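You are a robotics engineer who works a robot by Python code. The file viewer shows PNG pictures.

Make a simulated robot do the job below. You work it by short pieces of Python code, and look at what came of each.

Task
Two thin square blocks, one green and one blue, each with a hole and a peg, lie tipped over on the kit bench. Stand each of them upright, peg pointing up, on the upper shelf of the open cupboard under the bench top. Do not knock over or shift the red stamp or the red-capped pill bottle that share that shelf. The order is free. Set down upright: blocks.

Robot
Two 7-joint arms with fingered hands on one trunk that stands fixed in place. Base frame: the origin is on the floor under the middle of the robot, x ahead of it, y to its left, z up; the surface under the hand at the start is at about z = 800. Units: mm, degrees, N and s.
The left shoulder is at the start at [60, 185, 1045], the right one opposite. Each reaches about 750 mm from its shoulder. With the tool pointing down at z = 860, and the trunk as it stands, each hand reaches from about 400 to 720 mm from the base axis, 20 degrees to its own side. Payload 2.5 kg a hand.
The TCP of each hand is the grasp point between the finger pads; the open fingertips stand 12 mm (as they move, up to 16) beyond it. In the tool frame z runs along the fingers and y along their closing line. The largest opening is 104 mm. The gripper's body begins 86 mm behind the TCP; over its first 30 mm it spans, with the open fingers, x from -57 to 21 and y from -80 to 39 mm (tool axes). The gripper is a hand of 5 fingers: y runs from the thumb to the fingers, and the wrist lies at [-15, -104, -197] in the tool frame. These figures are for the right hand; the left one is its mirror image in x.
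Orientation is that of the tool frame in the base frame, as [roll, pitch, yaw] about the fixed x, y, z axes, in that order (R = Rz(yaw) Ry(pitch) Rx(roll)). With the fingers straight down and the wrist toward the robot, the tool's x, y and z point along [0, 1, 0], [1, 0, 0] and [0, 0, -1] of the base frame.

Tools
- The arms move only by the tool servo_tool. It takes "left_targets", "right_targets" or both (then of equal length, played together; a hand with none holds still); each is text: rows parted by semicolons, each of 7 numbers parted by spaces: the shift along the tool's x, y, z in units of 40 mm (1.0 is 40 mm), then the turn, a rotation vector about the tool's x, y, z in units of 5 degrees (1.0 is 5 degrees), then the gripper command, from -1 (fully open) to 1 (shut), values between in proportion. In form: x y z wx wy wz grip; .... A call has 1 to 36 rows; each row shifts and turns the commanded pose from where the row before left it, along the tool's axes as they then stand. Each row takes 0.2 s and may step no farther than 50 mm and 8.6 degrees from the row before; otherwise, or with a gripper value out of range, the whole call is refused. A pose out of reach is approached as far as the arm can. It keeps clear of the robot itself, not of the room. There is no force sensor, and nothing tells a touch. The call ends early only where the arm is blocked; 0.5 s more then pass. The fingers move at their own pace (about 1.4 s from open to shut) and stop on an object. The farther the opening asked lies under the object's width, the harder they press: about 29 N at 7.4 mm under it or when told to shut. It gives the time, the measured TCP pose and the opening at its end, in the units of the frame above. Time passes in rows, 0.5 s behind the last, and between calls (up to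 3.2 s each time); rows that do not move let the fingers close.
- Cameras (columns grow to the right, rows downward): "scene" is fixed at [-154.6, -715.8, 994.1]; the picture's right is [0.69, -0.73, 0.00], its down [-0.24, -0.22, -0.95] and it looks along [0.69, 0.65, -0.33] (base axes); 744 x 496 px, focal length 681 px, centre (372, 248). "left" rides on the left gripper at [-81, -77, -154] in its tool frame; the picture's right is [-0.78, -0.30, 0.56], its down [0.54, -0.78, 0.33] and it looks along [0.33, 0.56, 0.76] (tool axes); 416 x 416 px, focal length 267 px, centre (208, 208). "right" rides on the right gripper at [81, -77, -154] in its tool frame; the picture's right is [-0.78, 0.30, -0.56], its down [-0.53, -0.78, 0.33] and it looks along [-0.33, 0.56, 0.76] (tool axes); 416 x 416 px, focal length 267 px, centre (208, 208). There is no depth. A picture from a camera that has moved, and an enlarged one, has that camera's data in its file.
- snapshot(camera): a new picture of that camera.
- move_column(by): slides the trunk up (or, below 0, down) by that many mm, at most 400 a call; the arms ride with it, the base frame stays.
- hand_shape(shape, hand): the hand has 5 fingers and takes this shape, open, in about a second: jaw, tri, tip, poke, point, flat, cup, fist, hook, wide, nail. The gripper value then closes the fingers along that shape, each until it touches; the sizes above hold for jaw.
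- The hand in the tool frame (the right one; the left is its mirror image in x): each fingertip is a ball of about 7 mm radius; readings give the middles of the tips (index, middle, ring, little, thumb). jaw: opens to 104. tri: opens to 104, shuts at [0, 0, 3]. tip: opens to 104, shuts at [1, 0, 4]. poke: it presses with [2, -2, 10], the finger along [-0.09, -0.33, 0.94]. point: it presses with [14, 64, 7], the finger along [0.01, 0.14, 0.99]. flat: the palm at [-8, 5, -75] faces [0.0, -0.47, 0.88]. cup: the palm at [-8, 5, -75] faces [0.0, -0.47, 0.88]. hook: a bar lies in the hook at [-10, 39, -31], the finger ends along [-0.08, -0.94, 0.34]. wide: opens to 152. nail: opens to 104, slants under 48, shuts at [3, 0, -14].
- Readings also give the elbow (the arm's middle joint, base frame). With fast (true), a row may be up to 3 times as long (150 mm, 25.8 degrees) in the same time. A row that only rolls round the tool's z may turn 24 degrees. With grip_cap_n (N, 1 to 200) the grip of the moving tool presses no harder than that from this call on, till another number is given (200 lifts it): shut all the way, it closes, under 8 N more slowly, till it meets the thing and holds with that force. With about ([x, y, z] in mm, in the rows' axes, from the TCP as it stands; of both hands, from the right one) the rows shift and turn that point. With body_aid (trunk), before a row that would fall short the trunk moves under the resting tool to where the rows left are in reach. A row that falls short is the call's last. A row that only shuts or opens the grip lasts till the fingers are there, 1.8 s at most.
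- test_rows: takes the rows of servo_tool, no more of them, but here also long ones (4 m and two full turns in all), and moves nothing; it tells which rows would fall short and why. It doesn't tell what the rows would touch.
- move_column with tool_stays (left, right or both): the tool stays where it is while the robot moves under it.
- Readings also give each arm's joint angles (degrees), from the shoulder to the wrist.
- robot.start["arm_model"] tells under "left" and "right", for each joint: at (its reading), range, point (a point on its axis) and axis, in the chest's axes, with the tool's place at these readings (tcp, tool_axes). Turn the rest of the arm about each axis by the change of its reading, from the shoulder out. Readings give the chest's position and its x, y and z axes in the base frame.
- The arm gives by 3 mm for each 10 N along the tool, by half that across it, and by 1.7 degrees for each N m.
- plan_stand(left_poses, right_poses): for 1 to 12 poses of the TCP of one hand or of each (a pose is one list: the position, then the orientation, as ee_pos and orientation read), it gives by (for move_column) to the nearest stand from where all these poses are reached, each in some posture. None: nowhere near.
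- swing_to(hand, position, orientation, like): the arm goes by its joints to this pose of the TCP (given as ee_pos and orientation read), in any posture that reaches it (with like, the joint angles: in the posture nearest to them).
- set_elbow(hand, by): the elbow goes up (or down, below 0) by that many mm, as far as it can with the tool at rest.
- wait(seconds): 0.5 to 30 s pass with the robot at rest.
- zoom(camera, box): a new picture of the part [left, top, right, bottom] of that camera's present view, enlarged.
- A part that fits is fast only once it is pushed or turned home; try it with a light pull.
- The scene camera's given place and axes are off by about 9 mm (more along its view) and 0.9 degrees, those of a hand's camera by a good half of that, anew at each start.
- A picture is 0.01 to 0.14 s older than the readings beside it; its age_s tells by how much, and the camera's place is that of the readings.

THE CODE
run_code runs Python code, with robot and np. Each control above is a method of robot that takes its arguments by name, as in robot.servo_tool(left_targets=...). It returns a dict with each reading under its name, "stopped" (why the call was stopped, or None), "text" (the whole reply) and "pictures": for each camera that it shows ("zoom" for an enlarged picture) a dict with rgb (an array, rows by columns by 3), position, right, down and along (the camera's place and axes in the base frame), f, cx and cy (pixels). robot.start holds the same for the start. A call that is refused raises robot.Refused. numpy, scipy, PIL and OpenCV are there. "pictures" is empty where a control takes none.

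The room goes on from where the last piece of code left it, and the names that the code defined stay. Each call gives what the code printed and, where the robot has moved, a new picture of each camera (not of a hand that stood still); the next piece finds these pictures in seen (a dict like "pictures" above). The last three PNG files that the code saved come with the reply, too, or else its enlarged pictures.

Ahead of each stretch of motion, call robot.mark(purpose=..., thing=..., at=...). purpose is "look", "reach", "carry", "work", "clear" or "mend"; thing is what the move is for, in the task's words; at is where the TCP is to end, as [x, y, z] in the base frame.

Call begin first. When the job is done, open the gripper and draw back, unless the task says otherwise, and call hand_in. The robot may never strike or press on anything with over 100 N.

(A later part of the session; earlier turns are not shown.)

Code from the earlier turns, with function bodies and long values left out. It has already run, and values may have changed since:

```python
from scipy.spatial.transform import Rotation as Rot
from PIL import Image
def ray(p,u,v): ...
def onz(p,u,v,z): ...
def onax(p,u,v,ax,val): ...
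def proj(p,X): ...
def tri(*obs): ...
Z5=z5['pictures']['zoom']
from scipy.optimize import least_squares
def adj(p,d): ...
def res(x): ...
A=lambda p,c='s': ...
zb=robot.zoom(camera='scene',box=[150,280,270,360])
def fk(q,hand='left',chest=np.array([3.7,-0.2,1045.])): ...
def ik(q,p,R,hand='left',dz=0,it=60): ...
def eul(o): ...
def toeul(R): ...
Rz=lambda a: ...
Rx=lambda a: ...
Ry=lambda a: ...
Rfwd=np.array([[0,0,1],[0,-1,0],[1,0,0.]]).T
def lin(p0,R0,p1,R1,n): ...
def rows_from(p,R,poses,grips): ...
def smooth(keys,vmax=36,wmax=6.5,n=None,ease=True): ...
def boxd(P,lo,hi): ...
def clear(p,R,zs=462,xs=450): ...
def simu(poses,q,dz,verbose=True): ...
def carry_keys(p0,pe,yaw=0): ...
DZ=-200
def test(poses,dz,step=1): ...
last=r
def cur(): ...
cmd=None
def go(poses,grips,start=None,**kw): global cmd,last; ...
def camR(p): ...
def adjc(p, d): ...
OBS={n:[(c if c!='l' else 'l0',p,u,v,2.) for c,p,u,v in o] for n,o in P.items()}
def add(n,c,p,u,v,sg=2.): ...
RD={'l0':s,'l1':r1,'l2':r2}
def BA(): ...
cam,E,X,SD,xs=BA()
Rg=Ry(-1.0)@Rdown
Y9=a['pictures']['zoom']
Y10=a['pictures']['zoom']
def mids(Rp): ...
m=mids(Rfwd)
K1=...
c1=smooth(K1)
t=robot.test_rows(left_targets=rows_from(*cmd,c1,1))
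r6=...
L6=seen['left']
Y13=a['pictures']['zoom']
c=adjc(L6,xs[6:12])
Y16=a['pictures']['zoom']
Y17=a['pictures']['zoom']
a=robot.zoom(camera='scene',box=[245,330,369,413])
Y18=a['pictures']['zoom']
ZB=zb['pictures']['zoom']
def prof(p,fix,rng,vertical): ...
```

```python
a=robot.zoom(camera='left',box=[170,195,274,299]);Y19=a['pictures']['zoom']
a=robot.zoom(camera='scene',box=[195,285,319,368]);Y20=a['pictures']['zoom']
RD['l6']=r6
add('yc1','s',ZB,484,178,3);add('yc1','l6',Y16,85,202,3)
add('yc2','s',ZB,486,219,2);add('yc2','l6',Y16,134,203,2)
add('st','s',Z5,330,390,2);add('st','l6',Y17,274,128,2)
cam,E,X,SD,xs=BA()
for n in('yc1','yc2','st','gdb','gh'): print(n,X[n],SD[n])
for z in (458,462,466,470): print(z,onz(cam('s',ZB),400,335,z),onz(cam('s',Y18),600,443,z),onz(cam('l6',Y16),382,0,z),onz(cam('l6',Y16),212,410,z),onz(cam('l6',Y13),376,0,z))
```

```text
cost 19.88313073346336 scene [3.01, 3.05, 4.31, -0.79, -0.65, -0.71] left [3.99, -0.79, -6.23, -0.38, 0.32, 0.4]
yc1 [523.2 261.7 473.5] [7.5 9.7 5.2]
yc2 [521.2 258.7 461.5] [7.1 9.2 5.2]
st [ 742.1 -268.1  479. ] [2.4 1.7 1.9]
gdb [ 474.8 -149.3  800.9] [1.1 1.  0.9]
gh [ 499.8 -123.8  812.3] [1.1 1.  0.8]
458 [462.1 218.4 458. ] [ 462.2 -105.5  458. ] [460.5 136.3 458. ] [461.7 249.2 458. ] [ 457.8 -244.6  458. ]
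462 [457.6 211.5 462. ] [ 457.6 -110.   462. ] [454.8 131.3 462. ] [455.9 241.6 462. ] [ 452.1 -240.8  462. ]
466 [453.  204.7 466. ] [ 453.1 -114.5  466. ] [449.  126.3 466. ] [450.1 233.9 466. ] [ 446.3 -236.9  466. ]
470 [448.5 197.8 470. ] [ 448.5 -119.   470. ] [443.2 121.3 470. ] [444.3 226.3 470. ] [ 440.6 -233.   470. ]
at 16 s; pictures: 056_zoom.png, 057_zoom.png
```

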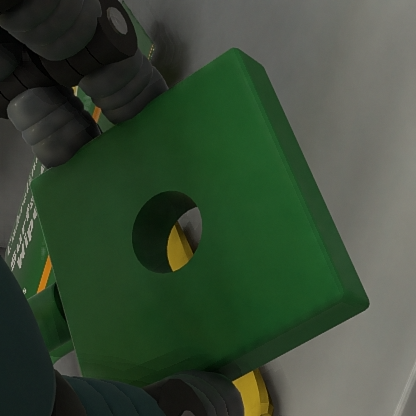

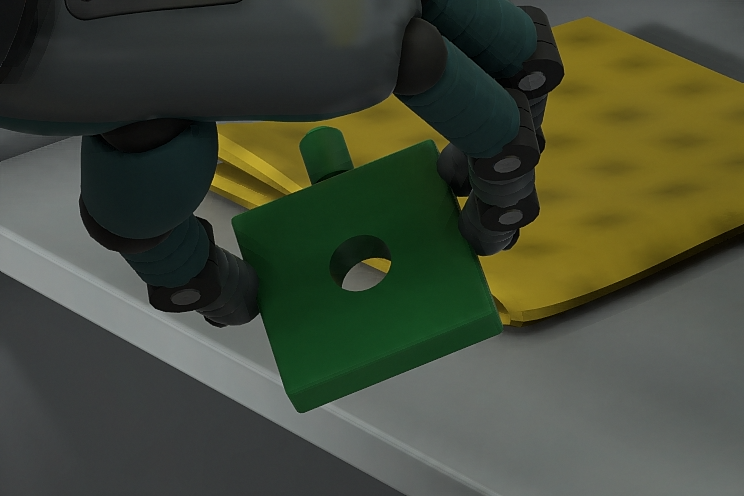

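```python
OBS['st']=[('s',Z5,329,390,2),('l6',Y17,272,234,2)]
add('hh','s',Y20,361,263);add('hh','l6',Y19,167.5,232)
add('hb','s',Y20,434,140);add('hb','l6',Y19,30,181)
add('hcb','s',Y20,503,333);add('hcb','l6',Y19,264,66,3)
add('hdb','s',Y20,301,413);add('hdb','l6',Y19,370,305)
EXTRA=[lambda cam,X:[(X['st'][2]-X['yc2'][2])/1.0]]
cam,E,X,SD,xs=BA()
for n in('yc1','yc2','st','gdb','gh'): print(n,X[n],SD[n])
p6,R6=np.array(r6['left_ee_pos']),eul(r6['left_orientation'])
for n in('hh','hb','hcb','hdb'): print(n,X[n],R6.T@(X[n]-p6))
for z in (458,462,466,470): print(z,onz(cam('s',ZB),400,335,z),onz(cam('s',Y18),600,443,z),onz(cam('l6',Y16),382,0,z),onz(cam('l6',Y16),212,410,z),onz(cam('l6',Y13),376,0,z))
# block pose in the hand: rigid fit
def fitblock(views,rr,x0=None):
    p,R=np.array(rr['left_ee_pos']),eul(rr['left_orientation'])
    def res(x):
        Rb=Rot.from_rotvec(np.radians(x[3:])).as_matrix();r=[]
        for c,pt,uv in views: r+=list(proj(c,p+R@(x[:3]+Rb@np.array(pt)))-uv)
        return r
    so=least_squares(res,[-7,-3,6,0,0,0]);print('block in tool',so.x,'rms',np.sqrt(np.mean(so.fun**2)).round(2));return so.x
h=24.8;tz=5.7
cl=cam('l6',Y19);cs=cam('s',Y20)
VL=[((0,0,-tz),(167.5,232)),((h,h,-tz),(30,181)),((-h,h,-tz),(236,48)),((-h,-h,-tz),(349,294)),((-h,-h,tz),(370,305)),((-h,h,tz),(264,66))]
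VS=[((0,0,-tz),(361,263)),((h,h,-tz),(434,140)),((h,-h,-tz),(231,219)),((-h,h,tz),(503,333)),((-h,-h,tz),(301,413))]
bx=fitblock([(cl,a,np.array(b)) for a,b in VL]+[(cs,a,np.array(b)) for a,b in VS],r6)
fitblock([(cl,a,np.array(b)) for a,b in VL],r6);fitblock([(cs,a,np.array(b)) for a,b in VS],r6)
c=adjc(Y10,xs[6:12]);print('on bench',[onz(c,*uv,812) for uv in[(98,183),(231,97),(301,258),(186.5,216)]])
c=cam('s',Y9);print('on bench',[onz(c,*uv,812) for uv in[(352,254),(521,290),(364,323),(356,286)]])
```

```text
cost 21.182736601659858 scene [1.63, 2.0, 3.26, -0.81, -0.77, -0.7] left [3.03, -0.49, -6.09, -0.39, 0.46, 0.3]
yc1 [524.9 263.9 471.9] [5.5 7.  3.8]
yc2 [524.4 262.7 458.8] [2.7 3.8 2.3]
st [ 777.9 -250.9  458.6] [2.4 1.8 2.1]
gdb [ 475.1 -149.   800.5] [1.1 1.  0.8]
gh [ 500.1 -123.5  812. ] [1.1 1.  0.8]
hh [382.1  -5.4 571. ] [-7.3 -1.9  2.1]
hb [410.7   1.9 591.7] [17.9 23.9  3. ]
hcb [400.2 -35.1 556.9] [-32.9  23.   13.7]
hdb [359.9  -9.4 541.2] [-32.6 -27.3  12.8]
458 [461.5 217.1 458. ] [ 461.7 -106.7  458. ] [460.2 136.3 458. ] [460.9 248.5 458. ] [ 459.2 -245.4  458. ]
462 [456.9 210.2 462. ] [ 457.2 -111.2  462. ] [454.5 131.4 462. ] [455.1 241.  462. ] [ 453.5 -241.5  462. ]
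466 [452.4 203.3 466. ] [ 452.6 -115.7  466. ] [448.8 126.4 466. ] [449.4 233.4 466. ] [ 447.8 -237.6  466. ]
470 [447.8 196.4 470. ] [ 448.1 -120.2  470. ] [443.1 121.5 470. ] [443.6 225.9 470. ] [ 442.1 -233.7  470. ]
block in tool [-8.  -2.   7.2 -0.2  2.2  0.4] rms 2.09
block in tool [-8.4 -2.7  6.4 -0.4  1.9  0.1] rms 1.49
block in tool [-18.9  -0.1 -11.1   1.8  -1.8  -0.1] rms 0.83
on bench [array([ 519.7, -100.8,  812. ]), array([ 518.8, -150.9,  812. ]), array([ 468.8, -150.8,  812. ]), array([ 494.4, -125.5,  812. ])]
on bench [array([521. , -98.7, 812. ]), array([ 519.9, -150. ,  812. ]), array([ 469.8, -149.3,  812. ]), array([ 496.1, -122.9,  812. ])]
at 16 s; pictures: none, as the robot has not moved
```

```python
K2=[cmd,([425,-25,552],m(.68)),([448,-48,540],m(.92)),([462,-58,535],Rfwd)]
c2=smooth(K2)
q=simu(c2,last['left_joint angles'],DZ)
fin=smooth([c2[-1],([505,-68,520],Rfwd),([530,-70,500],Rfwd),([530,-70,490],Rfwd)])
t=robot.test_rows(left_targets=rows_from(*cmd,c2+fin,1));print(t['text'])
if 'every row is in reach' in t['text']:
    r=go(c2,1,start=cmd);r7=last
```

```text
[389.2  -1.2 576.4] e0 [  96.   -1. -131.  127.   21. -102.  103.] el [330. 166. 859.] wr [206.   4. 704.] [ 51. 101.  31.]
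[394.3  -4.  572.6] e0 [  96.   -3. -134.  125.   19. -102.  102.] el [329. 156. 857.] wr [206.   4. 692.] [57. 95. 31.]
[401.3  -8.2 567.6] e0 [  95.   -6. -138.  123.   16. -102.  101.] el [327. 143. 854.] wr [206.   5. 676.] [66. 87. 32.]
[408.  -12.4 562.9] e0 [  95.   -9. -141.  120.   13. -102.   99.] el [325. 131. 850.] wr [207.   6. 660.] [77. 80. 33.]
[414.3 -16.8 558.6] e0 [  94.  -12. -145.  118.   10. -102.   97.] el [322. 119. 846.] wr [209.   9. 645.] [88. 71. 35.]
[420.4 -21.3 554.8] e0 [  91.  -11. -147.  115.    4. -103.   91.] el [323. 122. 832.] wr [212.  12. 630.] [100.  62.  38.]
[426.1 -25.9 551.4] e0 [  87.   -8. -147.  113.   -4. -102.   83.] el [324. 136. 814.] wr [216.  16. 616.] [113.  55.  42.]
[430.9 -30.5 548.6] e0 [  84.   -6. -147.  110.  -12. -101.   75.] el [324. 148. 799.] wr [220.  20. 603.] [127.  49.  46.]
[435.3 -35.2 546.1] e0 [  81.   -3. -147.  108.  -19.  -99.   69.] el [323. 159. 786.] wr [225.  26. 591.] [140.  45.  52.]
[439.8 -40.2 543.8] e0 [  79.   -1. -147.  105.  -25.  -96.   63.] el [321. 169. 776.] wr [231.  31. 580.] [154.  43.  58.]
[445.1 -45.5 541.3] e0 [  77.    1. -146.  102.  -31.  -92.   58.] el [319. 177. 768.] wr [239.  37. 570.] [163.  42.  67.]
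[452.3 -51.3 538.3] e0 [  75.    2. -146.   99.  -36.  -88.   55.] el [317. 184. 761.] wr [250.  42. 559.] [172.  41.  79.]
[459. -56. 536.] e0 [  75.    3. -146.   96.  -40.  -85.   53.] el [316. 187. 758.] wr [260.  45. 553.] [180.  40.  89.]
[462. -58. 535.] e0 [  74.    3. -146.   95.  -41.  -83.   52.] el [316. 189. 756.] wr [265.  46. 550.] [183.  40.  94.]
every row is in reach
left fingertips at the last pose, as now bent (base frame): [[534.0, -98.0, 480.0], [534.0, -98.0, 497.0], [465.0, -66.0, 514.0], [459.0, -65.0, 525.0], [533.0, -36.0, 489.0]]
t 19.2 stopped None pos [461.1 -57.2 533.7] err [-0.9  0.8 -1.3] roterr [-0.1 -0.4  0.2] w 43.4
 tips [[-8.8, 27.7, 4.9], [8.8, 25.9, 3.6], [25.1, -4.0, -65.3], [37.1, -6.0, -71.0], [-1.4, -35.1, 2.9]] 
 joints [71.4, 6.3, -142.2, 94.7, -45.1, -81.4, 48.5] elbow [310.1, 202.0, 744.2] chest [3.2, -0.9, 845.0] right [442.9, -287.5, 997.1]
at 19 s; pictures: scene, left
```

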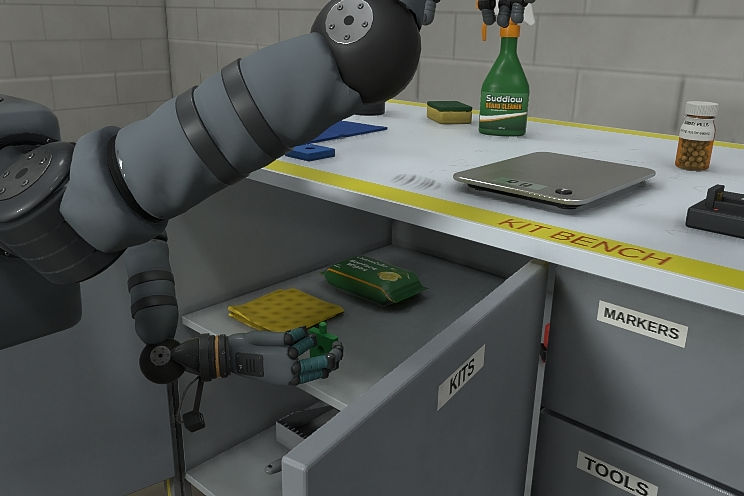

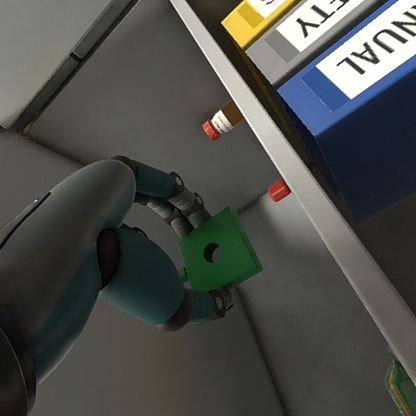

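```python
L7=seen['left'];S7=seen['scene']
a=robot.zoom(camera='left',box=[190,90,270,170]);Y21=a['pictures']['zoom']
a=robot.zoom(camera='left',box=[170,160,350,340]);Y22=a['pictures']['zoom']
a=robot.zoom(camera='left',box=[320,290,416,386]);Y23=a['pictures']['zoom']
def edge(p,row,u0,u1):
    g=p['rgb'].astype(float).mean(2)[row,u0:u1];d=np.diff(g);k=np.argmax(d);lo=max(0,k-2);w=np.maximum(d[lo:k+3],0)
    return u0+1+(w@np.arange(lo,lo+len(w)))/w.sum(),row+.5
c=adjc(L7,xs[6:12]);print(c['position'])
for row in (20,60,150,230,280,330):
    u=169+row*(416-169)/386
    uv=edge(L7,row,int(u-8),int(u+8));print(np.round(uv,1),onax(c,*uv,0,460.5),onax(c,*uv,0,456))
o,d=ray(c,211,129)
for zz in (530,540,550): print('cap',o+d*(zz-o[2])/d[2])
```

```text
[303.8  23.1 446. ]
[182.7  20.5] [ 460.5 -337.9  457.5] [ 456.  -327.5  457.2]
[208.1  60.5] [ 460.5 -237.3  457.4] [ 456.  -229.8  457.1]
[265.5 150.5] [ 460.5 -101.7  457. ] [456.  -98.1 456.6]
[316.4 230.5] [460.5 -32.1 456.8] [456.  -30.5 456.5]
[348.4 280.5] [460.5  -1.  456.6] [456.   -0.3 456.3]
[379.9 330.5] [460.5  23.8 456.7] [456.   23.7 456.4]
cap [ 635.  -355.8  530. ]
cap [ 674.4 -400.9  540. ]
cap [ 713.9 -446.   550. ]
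at 19 s; pictures: 061_zoom.png, 062_zoom.png, 063_zoom.png
```

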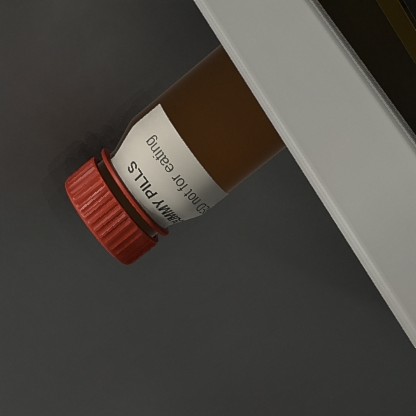

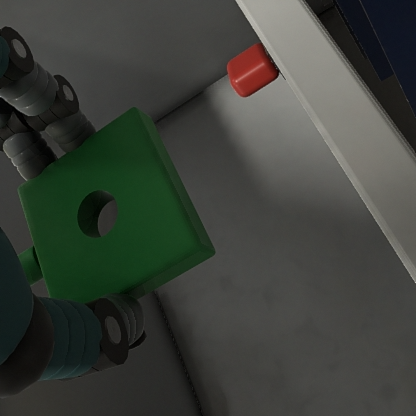

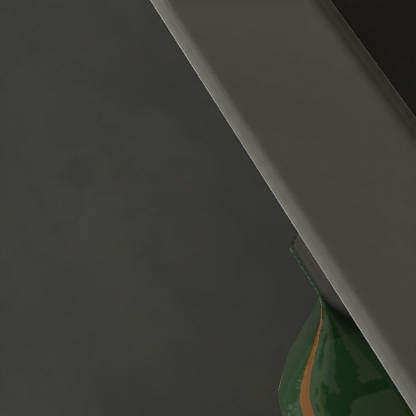

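```python
cl=adjc(Y22,xs[6:12])
V=[((0,0,-tz),(98,214)),((h,h,-tz),(18,186)),((-h,h,-tz),(136,107)),((-h,-h,-tz),(201,249)),((-h,-h,tz),(216,253)),((-h,h,tz),(153,120))]
b=fitblock([(cl,a_,np.array(b_)) for a_,b_ in V],r7)
p7,R7=cur();Rb=R7@Rot.from_rotvec(np.radians(b[3:])).as_matrix()
print('centre',p7+R7@b[:3],'up axis',Rb[:,0].round(3).tolist())
for y_ in(-25,25):
    for z_ in(-6,6): print(p7+R7@b[:3]+Rb@np.array([-25,y_,z_]))
```

```text
block in tool [-9.4 -2.6  4.9  0.   1.4 -0.7] rms 0.74
centre [466.1 -54.6 524.3] up axis [-0.03, 0.015, 0.999]
[460.7 -30.  498.8]
[472.7 -30.  499.2]
[460.9 -80.  499.6]
[472.9 -80.  499.9]
at 19 s; pictures: none, as the robot has not moved
```

```python
Rp=Rx(.5)@Ry(1.0)@Rfwd
pe=np.array([530,-70,492.0])
robot.mark(purpose='carry',thing='green block',at=list(pe))
fin=smooth([cmd,([505,-67,522],Rp),([528,-70,503],Rp)],vmax=25,ease=False)
fin=[(cmd[0]+(fin[0][0]-cmd[0])*.4,Rfwd)]+fin+[(pe+[0,0,5],Rp),(pe+[0,0,2],Rp),(pe,Rp)]
print([f[0] for f in fin])
r=go(fin,1,start=cmd);r8=last
a=robot.zoom(camera='scene',box=[300,315,424,398]);Y24=a['pictures']['zoom']
a=robot.zoom(camera='left',box=[170,160,350,340]);Y25=a['pictures']['zoom']
```

```text
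[array([469.3, -59.7, 533.7]), array([480.3, -62.3, 531.7]), array([497.8, -65.8, 525.3]), array([514.3, -68.4, 516.1]), array([528., -70., 503.]), array([530., -70., 497.]), array([530., -70., 494.]), array([530., -70., 492.])]
t 21.2 stopped None pos [528.5 -71.1 490.7] err [-1.5 -1.1 -1.3] roterr [-0.1 -0.4  0.4] w 42.9
 tips [[-8.8, 27.7, 4.9], [8.8, 25.9, 3.6], [25.1, -4.0, -65.3], [37.1, -6.0, -71.0], [-0.3, -33.4, 3.7]] 
 joints [57.6, 8.4, -123.4, 68.9, -60.1, -57.9, 53.6] elbow [280.5, 207.0, 688.6] chest [3.2, -1.0, 844.8] right [442.8, -287.7, 997.1]
at 21 s; pictures: scene, left, 065_zoom.png, 066_zoom.png
```

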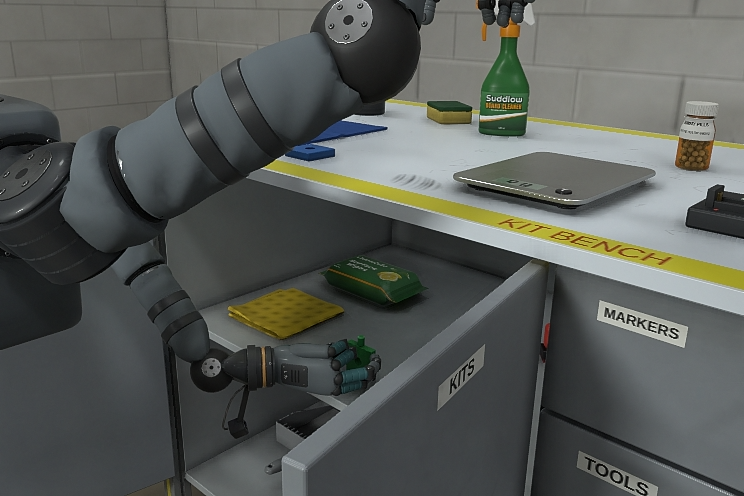

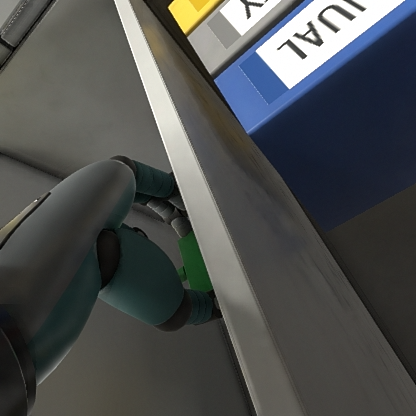

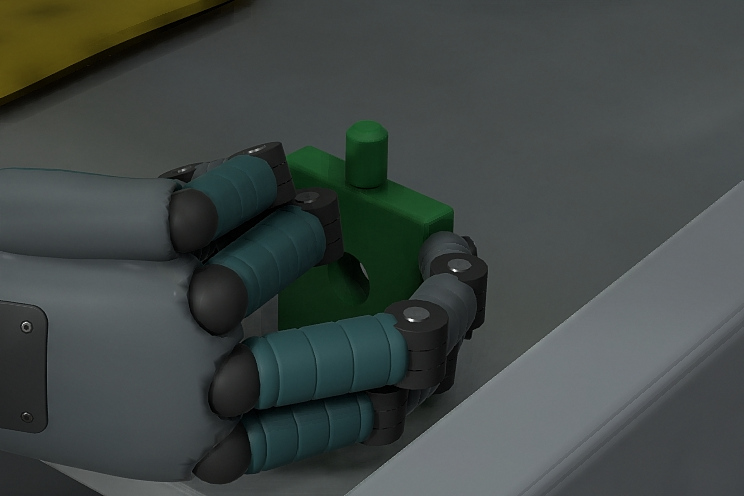

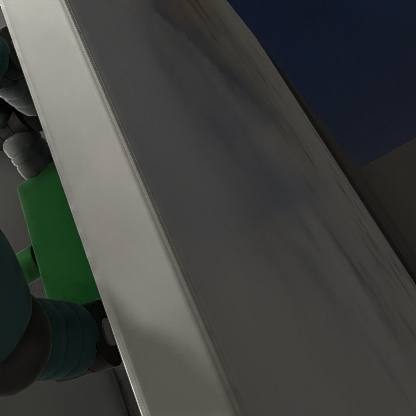

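```python
L8=seen['left']
c8=adjc(L8,xs[6:12]);c7=adjc(L7,xs[6:12])
def plane(c,uvs):
    ds=np.array([ray(c,*uv)[1] for uv in uvs]);n=np.linalg.svd(ds)[2][-1];return n,n@c['position']
e7=[edge(L7,row,int(169+row*247/386-8),int(169+row*247/386+8)) for row in (20,60,150,230,280,330)]
e8=[edge(L8,row,int(114+row*(250-114)/416-6),int(114+row*(250-114)/416+6)) for row in (30,80,130,250,270,340,400)]
print(np.round(e8,1).tolist())
n7,d7=plane(c7,e7);n8,d8=plane(c8,e8)
for y_ in(-150,-70,0,50):
    print(y_,np.linalg.solve([n7[[0,2]],n8[[0,2]]],[d7-n7[1]*y_,d8-n8[1]*y_]))
def gedge(p,row,u0,u1):
    im=p['rgb'].astype(float)[row-2:row+3,u0:u1].mean(0);g=(im[:,1]-im[:,0])/(im.sum(1)+1);t=(g[:3].mean()+g[-3:].mean())/2
    k=np.argmax(g>t);return round(u0+k-1+(t-g[k-1])/(g[k]-g[k-1]),2)
for row in(195,210,225,240): print(row,gedge(Y22,row,5,45),gedge(Y25,row,5,45))
cs=cam('s',Y24)
p8,R8=cur()
print('top corners, scene',[onax(cs,*uv,0,p8[0]+dx) for uv,dx in(((455,208),11.5),((430,224),0),((309,146),11.5))],onax(cs,367,128,0,p8[0]+6))
im=Image.fromarray(np.hstack([Y22['rgb'][100:330,0:120],Y25['rgb'][100:330,0:120]])).resize((720,690),Image.LANCZOS);im.save('cmp.png')
```

```text
[[124.5, 30.5], [141.8, 80.5], [158.9, 130.5], [199.9, 250.5], [206.9, 270.5], [229.0, 340.5], [248.5, 400.5]]
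-150 [461.9 457.2]
-70 [460.7 456.9]
0 [459.7 456.6]
50 [458.9 456.5]
195 20.38 20.25
210 24.49 24.16
225 28.69 27.57
240 33.53 32.02
top corners, scene [array([540. , -94.1, 512.7]), array([528.5, -96.1, 513.1]), array([540. , -42.1, 511.7])] [534.5 -68.1 528. ]
at 21 s; pictures: cmp.png
```

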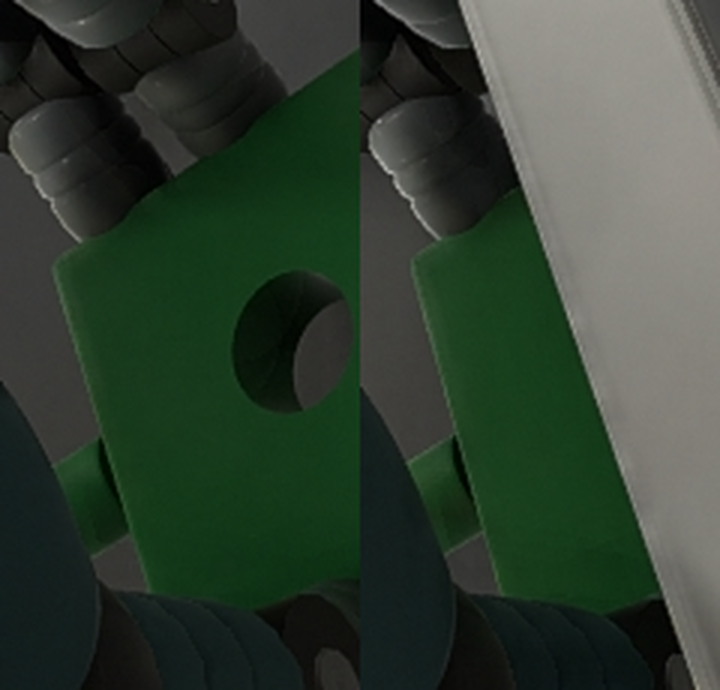

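```python
robot.mark(purpose='clear',thing='green block',at=[462,-58,535])
poses=[(pe,Rp),(pe,Rp),(pe+[-6,0,1],Rp),(pe+[-22,0,6],Rp),(pe+[-42,2,17],Rp),(np.array([470,-62,527.]),Rfwd),(np.array([462,-58,535.]),Rfwd)]
r=go(poses,[-.1,-.45,-.45,-.45,-.45,-.45,-.45],start=cmd);r9=last
a=robot.zoom(camera='scene',box=[300,315,424,398]);Y26=a['pictures']['zoom']
a=robot.zoom(camera='left',box=[220,180,370,330]);Y27=a['pictures']['zoom']
```

```text
t 24.3 stopped None pos [460.2 -58.6 533.4] err [-1.8 -0.6 -1.6] roterr [-0.1 -0.2  0.3] w 76.9
 tips [[-8.6, 45.2, 4.0], [9.1, 45.1, 3.4], [24.9, -7.7, -54.8], [37.3, -8.1, -62.5], [-0.4, -45.1, 2.8]] 
 joints [53.6, 20.7, -115.6, 95.2, -60.8, -62.3, 33.2] elbow [262.2, 263.2, 685.0] chest [3.0, -0.8, 845.1] right [442.9, -287.6, 997.1]
at 24 s; pictures: scene, left, 069_zoom.png, 070_zoom.png
```

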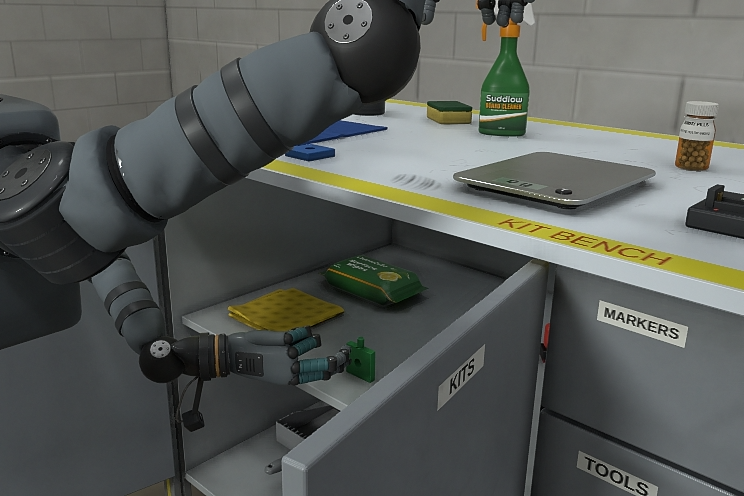

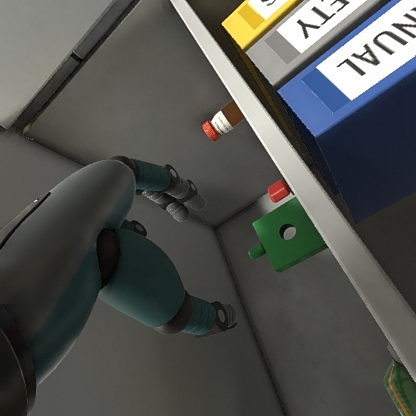

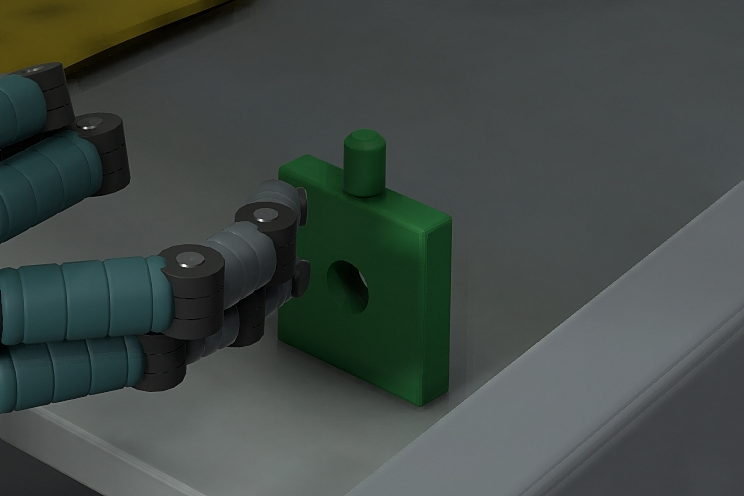

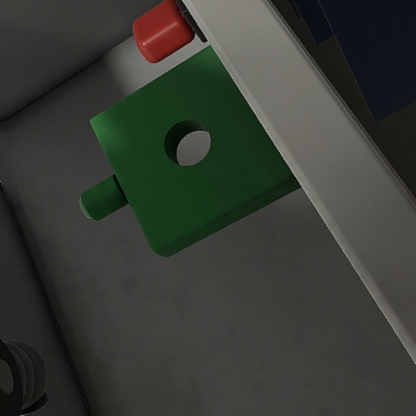

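```python
c9=adjc(Y27,xs[6:12]);cs=cam('s',Y26)
print('green hole',tri((c9,187.5,144),(cs,348,287)),'top right front',tri((c9,90,121),(cs,427,232)),'foot',onz(cs,421,406,457),onz(cs,279,340,457))
KB=[cmd,([448,-46,540],m(.92)),([425,-23,552],m(.68)),([387,0,578],m(.38)),([347,12,630],m(.16)),([319,18,715],m(.02)),([319,18,800],Rg),([352,16,853],Rg),([430,14,858],Rg),([488,14,849],Rg),([504,14,834],Rg)]
cb=smooth(KB,vmax=40,wmax=7.2)
print(len(cb));q=simu(cb,last['left_joint angles'],DZ)
t=robot.test_rows(left_targets=rows_from(*cmd,cb,-.42));print(t['text'])
```

```text
green hole (array([528.5, -68.4, 483.5]), [1.0, 1.0]) top right front (array([529.8, -94.3, 508.9]), [0.8, 0.8]) foot [532.6 -90.6 457. ] [531.1 -40.4 457. ]
27
[458.6 -55.1 536.1] e0 [  53.   21. -115.   96.  -59.  -63.   33.] el [263. 265. 684.] wr [259.  45. 553.] [179.  40.  89.]
[451.2 -48.8 538.7] e0 [  52.   22. -113.  100.  -57.  -65.   33.] el [258. 269. 681.] wr [248.  43. 561.] [171.  41.  77.]
[443.6 -41.7 542. ] e0 [  50.   22. -111.  103.  -53.  -69.   32.] el [253. 271. 676.] wr [237.  37. 572.] [160.  42.  65.]
[437.9 -35.7 544.7] e0 [  49.   23. -108.  107.  -50.  -72.   33.] el [249. 271. 671.] wr [228.  31. 584.] [149.  43.  56.]
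[433.  -30.3 547.4] e0 [  47.   22. -105.  109.  -46.  -76.   33.] el [245. 270. 666.] wr [222.  25. 598.] [133.  47.  49.]
[427.8 -25.3 550.4] e0 [  46.   22. -103.  112.  -43.  -79.   34.] el [241. 269. 662.] wr [217.  19. 612.] [118.  53.  44.]
[421.5 -20.3 554. ] e0 [ 44.  22. -99. 115. -39. -83.  35.] el [238. 267. 658.] wr [213.  14. 627.] [103.  61.  39.]
[414.8 -15.5 557.9] e0 [ 43.  21. -96. 118. -36. -86.  36.] el [234. 265. 654.] wr [210.  11. 643.] [89. 70. 35.]
[407.8 -10.8 562.4] e0 [ 41.  21. -93. 120. -32. -90.  37.] el [231. 262. 650.] wr [208.   8. 661.] [77. 79. 33.]
[400.2  -6.3 567.6] e0 [ 40.  20. -89. 123. -29. -94.  38.] el [228. 258. 646.] wr [206.   6. 678.] [65. 88. 32.]
[392.   -2.2 573.8] e0 [ 39.  19. -85. 126. -25. -99.  39.] el [226. 254. 642.] wr [206.   5. 697.] [54. 97. 31.]
[383.2   1.5 581.4] e0 [  38.   17.  -81.  128.  -22. -103.   40.] el [223. 248. 638.] wr [206.   5. 717.] [ 44. 109.  31.]
[373.1   4.9 591.9] e0 [  37.   16.  -76.  131.  -18. -109.   41.] el [222. 239. 635.] wr [205.   6. 740.] [ 33. 123.  31.]
[362.1   8.1 605.8] e0 [  36.   13.  -71.  134.  -15. -115.   41.] el [221. 227. 631.] wr [205.   9. 765.] [ 22. 141.  31.]
[350.8  11.  623.2] e0 [  19.   -1.  -55.  137.  -29. -115.   19.] el [157. 165. 593.] wr [205.  13. 793.] [ 14. 160.  31.]
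[339.1  13.8 645.5] e0 [   9.  -17.  -46.  139.  -42. -115.    3.] el [115.  92. 597.] wr [205.  19. 825.] [ 17. 183.  32.]
[326.6  16.5 676.1] e25 [   6.  -23.  -45.  142.  -47. -115.   -0.] el [ 99.  67. 605.] wr [197.  29. 838.] [ 27. 213.  32.]
[319.  18. 714.] e64 [   5.  -23.  -46.  144.  -48. -115.    2.] el [ 94.  67. 604.] wr [190.  32. 839.] [ 22. 250.  34.]
[319.   18.  752.8] e98 [   7.  -23.  -46.  144.  -48. -115.    3.] el [102.  66. 605.] wr [189.  32. 843.] [ 21. 287.  38.]
[319.   18.  791.7] e130 [  10.  -23.  -46.  144.  -48. -115.    3.] el [114.  67. 608.] wr [190.  32. 850.] [ 21. 324.  39.]
[328.   17.4 828.9] e153 [  18.  -23.  -41.  144.  -42. -115.    5.] el [149.  68. 618.] wr [200.  43. 867.] [ 21. 359.  48.]
[355.9  15.8 853.6] e160 [  35.  -23.  -28.  130.  -29. -115.    8.] el [215.  71. 654.] wr [266.  40. 903.] [ 42. 380.  75.]
[394.6  14.5 857.1] e140 [  53.  -23.  -17.  109.  -20. -115.   10.] el [268.  74. 713.] wr [339.  33. 955.] [ 42. 380. 114.]
[433.4  14.  858. ] e109 [  72.  -23.  -10.   85.  -14. -115.   13.] el [301.  77. 785.] wr [ 401.   21. 1014.] [ 42. 379. 152.]
[471.9  14.  853.4] e73 [  78.  -23.   -6.   74.  -14. -115.   13.] el [307.  78. 815.] wr [ 424.   20. 1034.] [ 37. 374. 191.]
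[496.5  14.  842.9] e48 [  77.  -23.   -5.   75.  -15. -115.   12.] el [306.  78. 810.] wr [ 428.   24. 1028.] [ 27. 364. 215.]
[504.  14. 834.] e39 [  75.  -23.   -6.   77.  -16. -115.   11.] el [305.  78. 801.] wr [ 427.   25. 1019.] [ 18. 355. 223.]
every row is in reach
left fingertips at the last pose, as now bent (base frame): [[547.0, 6.0, 829.0], [547.0, 24.0, 829.0], [493.0, 40.0, 887.0], [492.0, 52.0, 894.0], [457.0, 14.0, 828.0]]
at 24 s; pictures: scene
```

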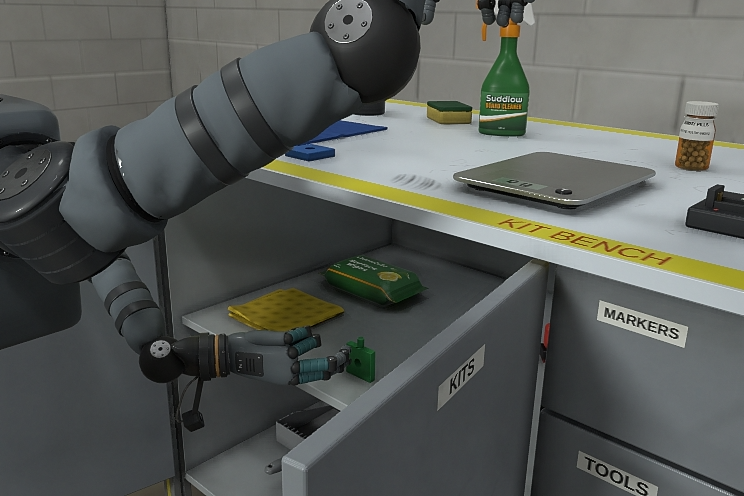

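```python
robot.mark(purpose='reach',thing='blue block',at=[504,14,834])
cb=smooth(KB)
k=min(range(len(cb)),key=lambda i:abs(cb[i][0][2]-605))
t=robot.test_rows(left_targets=rows_from(*cmd,cb,-.42));print(t['text'],len(cb),k)
if 'every row is in reach' in t['text']:
    r=go(cb[:k+1],-.45,start=cmd)
    print(robot.test_rows(left_targets=rows_from(*cmd,cb[k+1:],-.42))['text'])
    q=simu(cb[k+1:],last['left_joint angles'],DZ)
```

```text
every row is in reach
left fingertips at the last pose, as now bent (base frame): [[546.0, 5.0, 829.0], [546.0, 23.0, 829.0], [493.0, 39.0, 887.0], [492.0, 51.0, 894.0], [456.0, 14.0, 828.0]] 29 14
t 27.8 stopped None pos [362.4   8.  603.3] err [ 0.  -0.  -2.1] roterr [-0.2 -0.  -0.1] w 76.9
 tips [[-8.6, 45.2, 4.0], [9.1, 45.1, 3.4], [24.9, -7.7, -54.8], [37.3, -8.1, -62.5], [-0.4, -45.1, 2.8]] 
 joints [35.0, 13.0, -71.5, 134.4, -16.2, -114.5, 41.2] elbow [216.4, 227.5, 629.2] chest [2.7, -0.9, 845.3] right [442.8, -287.6, 997.1]
left hand would fall short: row 2, 3, 4, 5, 6, 7, 8, 9, 10 (row 2: the arm would meet the robot's body; short by 9.0 mm and 2.0 degrees; another posture of the arm reaches the last pose; with body_aid the robot looks for a place from which the rows are in reach)
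left fingertips at the last pose, as now bent (base frame): [[546.0, 5.0, 829.0], [546.0, 23.0, 829.0], [493.0, 39.0, 887.0], [492.0, 51.0, 894.0], [456.0, 14.0, 828.0]]
[351.9  10.8 621.4] e0 [  19.    0.  -56.  137.  -28. -114.   21.] el [160. 170. 594.] wr [205.  13. 790.] [ 15. 158.  31.]
[341.2  13.4 641.2] e0 [  10.  -15.  -47.  139.  -40. -114.    5.] el [119. 103. 594.] wr [205.  18. 819.] [ 16. 178.  32.]
[329.6  15.8 667.7] e16 [   6.  -23.  -45.  141.  -47. -114.   -1.] el [101.  67. 605.] wr [200.  26. 837.] [ 22. 205.  32.]
[320.1  17.8 701.7] e53 [   5.  -23.  -46.  144.  -48. -114.    2.] el [ 93.  67. 604.] wr [190.  33. 838.] [ 23. 238.  33.]
[319.   18.  737.6] e86 [   6.  -23.  -46.  144.  -48. -114.    2.] el [ 97.  66. 605.] wr [189.  32. 841.] [ 22. 272.  36.]
[319.   18.  773.5] e116 [   8.  -23.  -47.  144.  -48. -114.    3.] el [106.  66. 606.] wr [189.  31. 846.] [ 21. 307.  39.]
[320.2  17.9 809.3] e143 [  11.  -23.  -45.  144.  -47. -114.    3.] el [122.  67. 610.] wr [191.  34. 854.] [ 20. 341.  40.]
[336.1  16.8 841.2] e160 [  23.  -23.  -37.  140.  -38. -114.    6.] el [170.  69. 627.] wr [220.  42. 876.] [ 29. 370.  56.]
[367.6  15.4 855.1] e156 [  40.  -23.  -24.  124.  -26. -114.    8.] el [232.  72. 669.] wr [288.  38. 916.] [ 41. 381.  87.]
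[403.4  14.3 857.5] e134 [  57.  -23.  -15.  104.  -19. -114.   11.] el [277.  75. 727.] wr [355.  30. 967.] [ 42. 379. 122.]
[439.3  14.  857.7] e105 [  74.  -23.   -9.   81.  -14. -114.   13.] el [303.  77. 794.] wr [ 408.   19. 1020.] [ 41. 379. 158.]
[474.8  14.  852.7] e71 [  79.  -23.   -6.   74.  -14. -114.   13.] el [307.  78. 816.] wr [ 426.   20. 1034.] [ 36. 373. 194.]
[497.1  14.  842.3] e48 [  77.  -23.   -5.   75.  -15. -114.   12.] el [306.  78. 809.] wr [ 429.   24. 1027.] [ 26. 363. 216.]
[504.  14. 834.] e40 [  75.  -23.   -6.   76.  -16. -114.   11.] el [305.  78. 801.] wr [ 428.   25. 1019.] [ 18. 355. 223.]
at 28 s; pictures: scene, left
```

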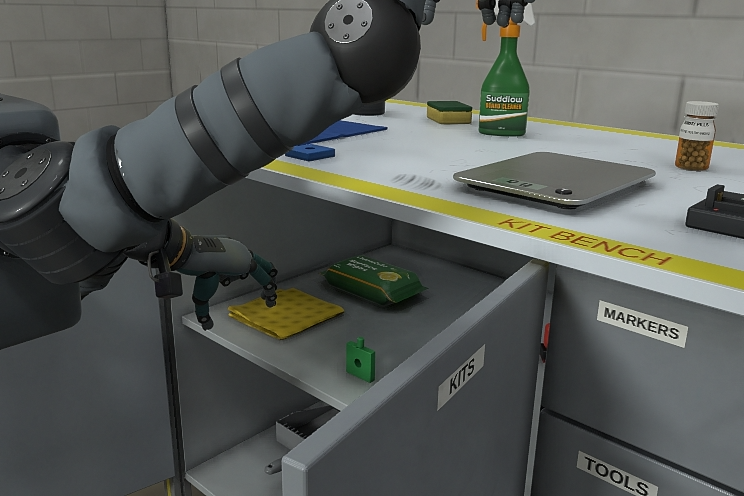

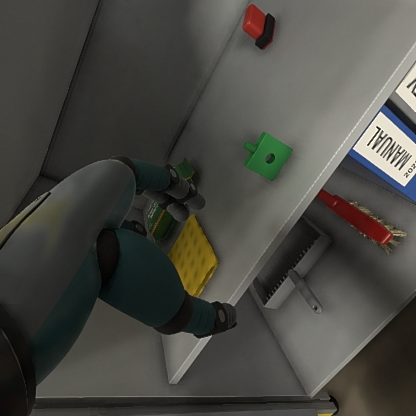

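```python
def swivel(q,dz,steps=40,step=6):
    q=np.array(q,float);ch=np.array([3.7,-.2,1045.+dz]);p,R,_,_=fk(q,'left',ch);prev=None;out=[]
    for i in range(steps):
        pp,RR,pts,axs=fk(q,'left',ch);J=np.vstack([np.cross(axs,pp-pts).T/300,axs.T]);n=np.linalg.svd(J)[2][-1]
        if prev is None:
            if fk(q+n,'left',ch)[2][3][2]<pts[3][2]: n=-n
        elif n@prev<0: n=-n
        prev=n;out.append((q.copy(),pts[3].copy()));q=q+n*step
        for _ in range(4):
            pp,RR,pts,axs=fk(q,'left',ch);J=np.vstack([np.cross(axs,pp-pts).T/300,axs.T])
            q=q+np.degrees(np.linalg.pinv(J)@np.r_[(p-pp)/300,Rot.from_matrix(R@RR.T).as_rotvec()])
    return out
for q_,e_ in swivel(last['left_joint angles'],DZ,24,8): print(q_.round(0),e_.round(0))
```

```text
[  35.   13.  -72.  134.  -16. -114.   41.] [219. 228. 630.]
[  39.   14.  -75.  134.  -13. -116.   46.] [232. 233. 642.]
[  43.   15.  -78.  134.   -9. -116.   51.] [245. 237. 654.]
[  47.   16.  -81.  134.   -5. -117.   55.] [257. 241. 668.]
[  52.   17.  -84.  134.   -2. -117.   60.] [269. 243. 682.]
[  56.   17.  -87.  134.    2. -117.   65.] [279. 244. 697.]
[  60.   17.  -90.  134.    6. -117.   70.] [289. 245. 713.]
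[  64.   17.  -93.  134.    9. -116.   74.] [297. 244. 729.]
[  69.   16.  -97.  134.   13. -116.   79.] [305. 243. 746.]
[  73.   16. -100.  134.   16. -114.   84.] [312. 240. 763.]
[  77.   15. -103.  134.   20. -113.   88.] [318. 236. 781.]
[  81.   14. -106.  134.   23. -111.   93.] [323. 232. 799.]
[  86.   13. -109.  134.   26. -110.   97.] [326. 226. 818.]
[  90.   11. -112.  134.   29. -107.  102.] [329. 218. 837.]
[  94.    9. -115.  134.   32. -105.  106.] [329. 210. 856.]
[  98.    7. -118.  134.   35. -102.  110.] [329. 201. 875.]
[ 103.    5. -121.  134.   38.  -99.  114.] [326. 190. 894.]
[ 107.    2. -124.  134.   40.  -96.  118.] [322. 178. 912.]
[ 111.   -1. -126.  134.   42.  -92.  122.] [316. 165. 930.]
[ 115.   -4. -129.  134.   44.  -89.  126.] [308. 151. 947.]
[ 119.   -7. -131.  134.   46.  -85.  130.] [299. 136. 962.]
[ 123.  -11. -133.  134.   47.  -81.  134.] [288. 120. 976.]
[ 127.  -14. -134.  134.   48.  -77.  138.] [275. 104. 988.]
[ 131.  -18. -136.  134.   49.  -73.  142.] [261.  88. 998.]
at 28 s; pictures: none, as the robot has not moved
```

```python
W=np.array([15,-104,-197.])
p_,R_=cmd;w_=p_+R_@W
Rn=Rz(-9)@R_;pn=w_-Rn@W
tw=lin(p_,R_,pn,Rn,2)
q=simu(tw,last['left_joint angles'],DZ)
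sw=swivel(q,DZ,18,8)
for q_,e_ in sw: print(q_.round(0),e_.round(0))
qq=[a_ for a_,e_ in sw if e_[2]>850][0]
KC=[(pn,Rn),([338,-5,645],Rz(-6)@m(.12)),([319,12,715],Rz(-2)@m(.02)),([319,18,800],Rg),([352,16,853],Rg),([430,14,858],Rg),([488,14,849],Rg),([504,14,834],Rg)]
cc=smooth(KC);q=simu(cc,qq,DZ)
print(robot.test_rows(left_targets=rows_from(*cmd,tw,-.45))['text'])
```

```text
[361.4  -4.2 605.4] e0 [  36.   13.  -71.  134.  -13. -112.   39.] el [222. 227. 632.] wr [205.   9. 764.] [ 23. 142.  30.]
[360.3 -16.5 605.4] e0 [  36.   13.  -71.  134.  -11. -108.   38.] el [223. 228. 633.] wr [205.   9. 764.] [ 23. 144.  31.]
[  36.   13.  -71.  134.  -11. -108.   38.] [223. 228. 633.]
[  41.   14.  -75.  134.   -8. -109.   43.] [237. 234. 646.]
[  45.   15.  -78.  134.   -5. -110.   47.] [250. 238. 660.]
[  49.   16.  -81.  134.   -1. -110.   52.] [263. 242. 675.]
[  54.   17.  -84.  134.    2. -110.   57.] [274. 244. 690.]
[  58.   17.  -88.  134.    5. -109.   62.] [285. 245. 706.]
[  63.   17.  -91.  134.    8. -109.   66.] [294. 245. 723.]
[  67.   17.  -95.  134.   11. -108.   71.] [303. 244. 740.]
[  72.   16.  -98.  134.   14. -107.   76.] [310. 242. 759.]
[  76.   16. -101.  134.   17. -106.   80.] [317. 239. 777.]
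[  81.   15. -105.  134.   20. -104.   85.] [322. 234. 796.]
[  85.   13. -108.  134.   23. -103.   89.] [326. 229. 815.]
[  89.   12. -111.  134.   26. -101.   94.] [328. 222. 835.]
[  94.   10. -115.  134.   28.  -98.   98.] [329. 214. 855.]
[  98.    8. -118.  134.   30.  -96.  103.] [328. 204. 874.]
[ 103.    5. -120.  134.   33.  -93.  107.] [326. 194. 894.]
[ 107.    3. -123.  134.   35.  -90.  112.] [322. 182. 912.]
[ 111.   -0. -126.  134.   36.  -87.  116.] [316. 169. 930.]
[357.7 -15.6 608. ] e0 [  94.   10. -113.  134.   30.  -99.   99.] el [329. 216. 855.] wr [205.   9. 770.] [ 22. 147.  31.]
[351.5 -12.9 616.6] e0 [  94.   12. -109.  136.   34. -100.  100.] el [328. 222. 856.] wr [205.   9. 784.] [ 17. 156.  31.]
[342.9  -8.1 633.5] e0 [  94.   14. -103.  137.   42. -102.  102.] el [326. 231. 861.] wr [205.  12. 809.] [ 14. 172.  31.]
[334.3  -2.4 654. ] e0 [  95.   16.  -96.  138.   50. -104.  105.] el [324. 240. 867.] wr [206.  16. 836.] [ 16. 192.  32.]
[325.3   4.7 678.9] e0 [  97.   18.  -89.  139.   59. -106.  107.] el [321. 250. 876.] wr [206.  22. 867.] [ 26. 217.  33.]
[319.1  11.6 711.7] e0 [  99.   20.  -80.  139.   69. -109.  109.] el [316. 259. 891.] wr [207.  28. 905.] [ 20. 248.  34.]
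[319.   15.2 746.3] e0 [ 103.   21.  -74.  136.   77. -111.  107.] el [311. 264. 909.] wr [209.  31. 941.] [ 21. 281.  37.]
[319.   17.6 781.1] e0 [ 107.   21.  -69.  132.   83. -113.  105.] el [305. 265. 927.] wr [211.  33. 976.] [ 21. 314.  39.]
[322.   17.8 815.5] e0 [ 111.   21.  -65.  126.   88. -114.  101.] el [299. 265. 945.] wr [ 214.   33. 1011.] [ 18. 347.  42.]
[339.7  16.6 845.2] e0 [ 114.   21.  -64.  119.   88. -114.   94.] el [293. 265. 957.] wr [ 232.   32. 1041.] [ 33. 373.  59.]
[371.9  15.2 855.5] e0 [ 113.   21.  -66.  111.   83. -112.   86.] el [295. 265. 954.] wr [ 264.   30. 1051.] [ 40. 381.  91.]
[406.6  14.3 857.6] e0 [ 112.   21.  -68.  105.   79. -109.   79.] el [298. 263. 949.] wr [ 299.   29. 1053.] [ 42. 379. 126.]
[441.5  14.  857.6] e0 [ 111.   20.  -69.   97.   75. -106.   73.] el [301. 258. 945.] wr [ 334.   29. 1053.] [ 41. 379. 160.]
[475.9  14.  852.5] e0 [ 110.   18.  -71.   90.   72. -102.   67.] el [305. 252. 939.] wr [ 368.   29. 1048.] [ 36. 373. 195.]
[497.3  14.  842.1] e0 [108.  17. -73.  86.  70. -99.  64.] el [309. 248. 932.] wr [ 390.   29. 1037.] [ 26. 363. 216.]
[504.  14. 834.] e0 [107.  17. -73.  85.  69. -98.  63.] el [310. 247. 928.] wr [ 396.   29. 1029.] [ 18. 355. 223.]
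every row is in reach
left fingertips at the last pose, as now bent (base frame): [[396.0, -45.0, 608.0], [402.0, -30.0, 613.0], [342.0, -2.0, 659.0], [343.0, 7.0, 669.0], [322.0, 4.0, 588.0]]
at 28 s; pictures: scene
```

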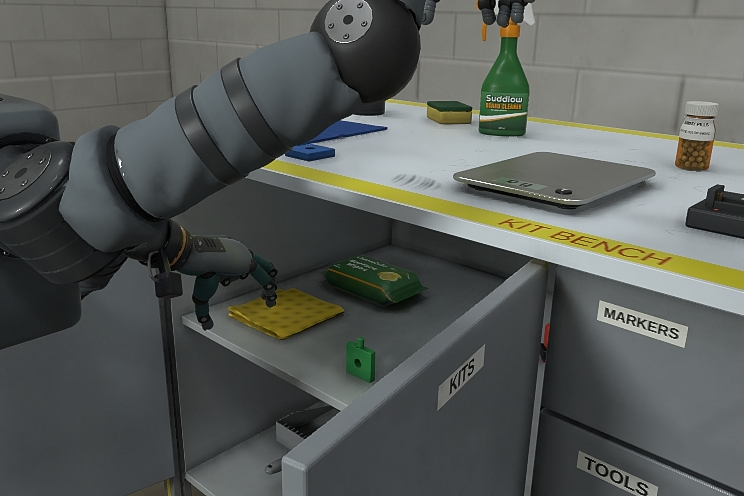

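```python
robot.mark(purpose='reach',thing='blue block',at=[504,14,834])
r=go(tw,-.45,start=cmd)
r=robot.set_elbow(hand='left',by=245);last=r
print(r['stopped'],r['left_ee_pos'],r['left_orientation'],r['left_joint angles'],r['left_elbow'],r['chest position'])
print(cur()[0]-cmd[0],np.degrees(Rot.from_matrix(cur()[1]@cmd[1].T).as_rotvec()))
print(robot.test_rows(left_targets=rows_from(*cmd,cc,-.42))['text'])
q=simu(cc,last['left_joint angles'],DZ)
```

```text
t 28.5 stopped None pos [361.2 -16.6 601.9] err [ 0.9 -0.1 -3.5] roterr [-0.1 -0.2  0.2] w 76.9
 tips [[-8.6, 45.2, 4.0], [9.1, 45.1, 3.4], [24.9, -7.7, -54.8], [37.3, -8.1, -62.5], [-0.4, -45.1, 2.8]] 
 joints [35.6, 13.3, -71.9, 134.4, -12.1, -108.1, 38.1] elbow [220.8, 230.5, 634.1] chest [2.7, -1.0, 845.3] right [442.8, -287.6, 997.1]
None [361.3, -16.6, 602.4] [164.5, -18.5, 66.9] [97.5, 6.9, -119.2, 134.0, 28.9, -96.7, 104.5] [327.8, 200.9, 876.1] [2.3, -1.2, 849.8]
[ 1.  -0.1 -3. ] [-0.2 -0.1  0.1]
every row is in reach
left fingertips at the last pose, as now bent (base frame): [[547.0, 5.0, 829.0], [546.0, 23.0, 829.0], [493.0, 39.0, 887.0], [492.0, 51.0, 894.0], [457.0, 14.0, 828.0]]
[357.7 -15.6 608. ] e0 [  99.    8. -116.  134.   32.  -96.  104.] el [328. 206. 876.] wr [205.   9. 770.] [ 22. 147.  31.]
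[351.5 -12.9 616.6] e0 [  99.   10. -113.  136.   37.  -97.  105.] el [327. 213. 879.] wr [205.   9. 784.] [ 17. 156.  31.]
[342.9  -8.1 633.5] e0 [ 100.   12. -107.  137.   44.  -98.  107.] el [325. 225. 885.] wr [205.  12. 809.] [ 14. 172.  31.]
[334.3  -2.4 654. ] e0 [ 101.   15. -100.  138.   52.  -99.  108.] el [321. 237. 892.] wr [206.  16. 836.] [ 16. 192.  32.]
[325.3   4.7 678.9] e0 [ 103.   18.  -93.  139.   62. -101.  110.] el [316. 250. 903.] wr [206.  22. 867.] [ 26. 217.  33.]
[319.1  11.6 711.7] e0 [ 106.   21.  -85.  139.   72. -103.  111.] el [309. 263. 918.] wr [207.  28. 905.] [ 20. 248.  34.]
[319.   15.2 746.3] e0 [ 110.   22.  -79.  136.   80. -104.  109.] el [301. 270. 935.] wr [209.  31. 941.] [ 21. 281.  37.]
[319.   17.6 781.1] e0 [ 113.   23.  -74.  132.   86. -106.  106.] el [293. 274. 952.] wr [211.  33. 976.] [ 21. 314.  39.]
[322.   17.8 815.5] e0 [ 117.   23.  -71.  126.   90. -108.  101.] el [285. 275. 967.] wr [ 214.   33. 1011.] [ 18. 347.  42.]
[339.7  16.6 845.2] e0 [ 119.   23.  -70.  119.   91. -109.   94.] el [281. 274. 975.] wr [ 232.   32. 1041.] [ 33. 373.  59.]
[371.9  15.2 855.5] e0 [ 118.   23.  -71.  111.   87. -107.   87.] el [283. 272. 971.] wr [ 264.   30. 1051.] [ 40. 381.  91.]
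[406.6  14.3 857.6] e0 [ 117.   22.  -73.  105.   83. -105.   80.] el [288. 269. 965.] wr [ 299.   29. 1053.] [ 42. 379. 126.]
[441.5  14.  857.6] e0 [ 115.   21.  -75.   97.   79. -102.   74.] el [292. 264. 960.] wr [ 334.   29. 1053.] [ 41. 379. 160.]
[475.9  14.  852.5] e0 [113.  19. -77.  90.  76. -98.  68.] el [298. 256. 953.] wr [ 368.   29. 1048.] [ 36. 373. 195.]
[497.3  14.  842.1] e0 [112.  18. -78.  86.  74. -95.  65.] el [302. 251. 946.] wr [ 390.   29. 1037.] [ 26. 363. 216.]
[504.  14. 834.] e0 [111.  18. -79.  85.  73. -94.  65.] el [304. 251. 942.] wr [ 396.   29. 1029.] [ 18. 355. 223.]
at 31 s; pictures: scene, left
```

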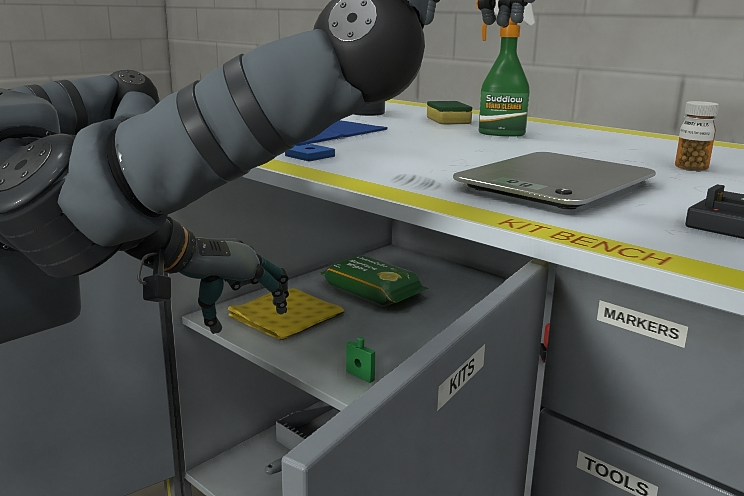

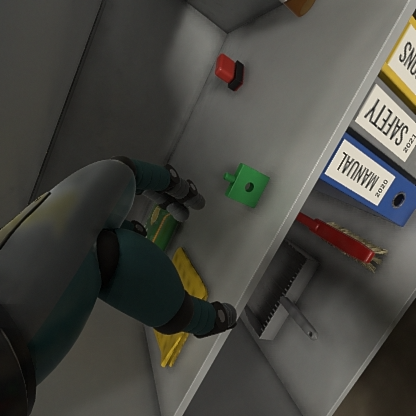

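```python
st=(np.array([361.2,-16.6,602.4]),cmd[1])
r=go(cc,list(np.linspace(-.45,-.38,len(cc))),start=st);r10=last
a=robot.zoom(camera='left',box=[140,170,300,330]);Y28=a['pictures']['zoom']
a=robot.zoom(camera='scene',box=[255,100,379,183]);Y29=a['pictures']['zoom']
```

```text
t 34.5 stopped None pos [499.6  14.4 834.3] err [-4.4  0.4  0.3] roterr [ 0.  -0.4 -0. ] w 73.1
 tips [[-9.0, 43.1, 3.8], [9.3, 42.8, 3.6], [25.0, -8.1, -55.3], [36.7, -8.5, -61.7], [0.1, -43.8, 3.3]] 
 joints [116.6, 20.2, -86.9, 88.7, 78.7, -88.7, 68.3] elbow [293.2, 258.6, 968.3] chest [2.6, -1.0, 850.3] right [442.6, -287.7, 997.2]
at 34 s; pictures: scene, left, 085_zoom.png, 086_zoom.png
```

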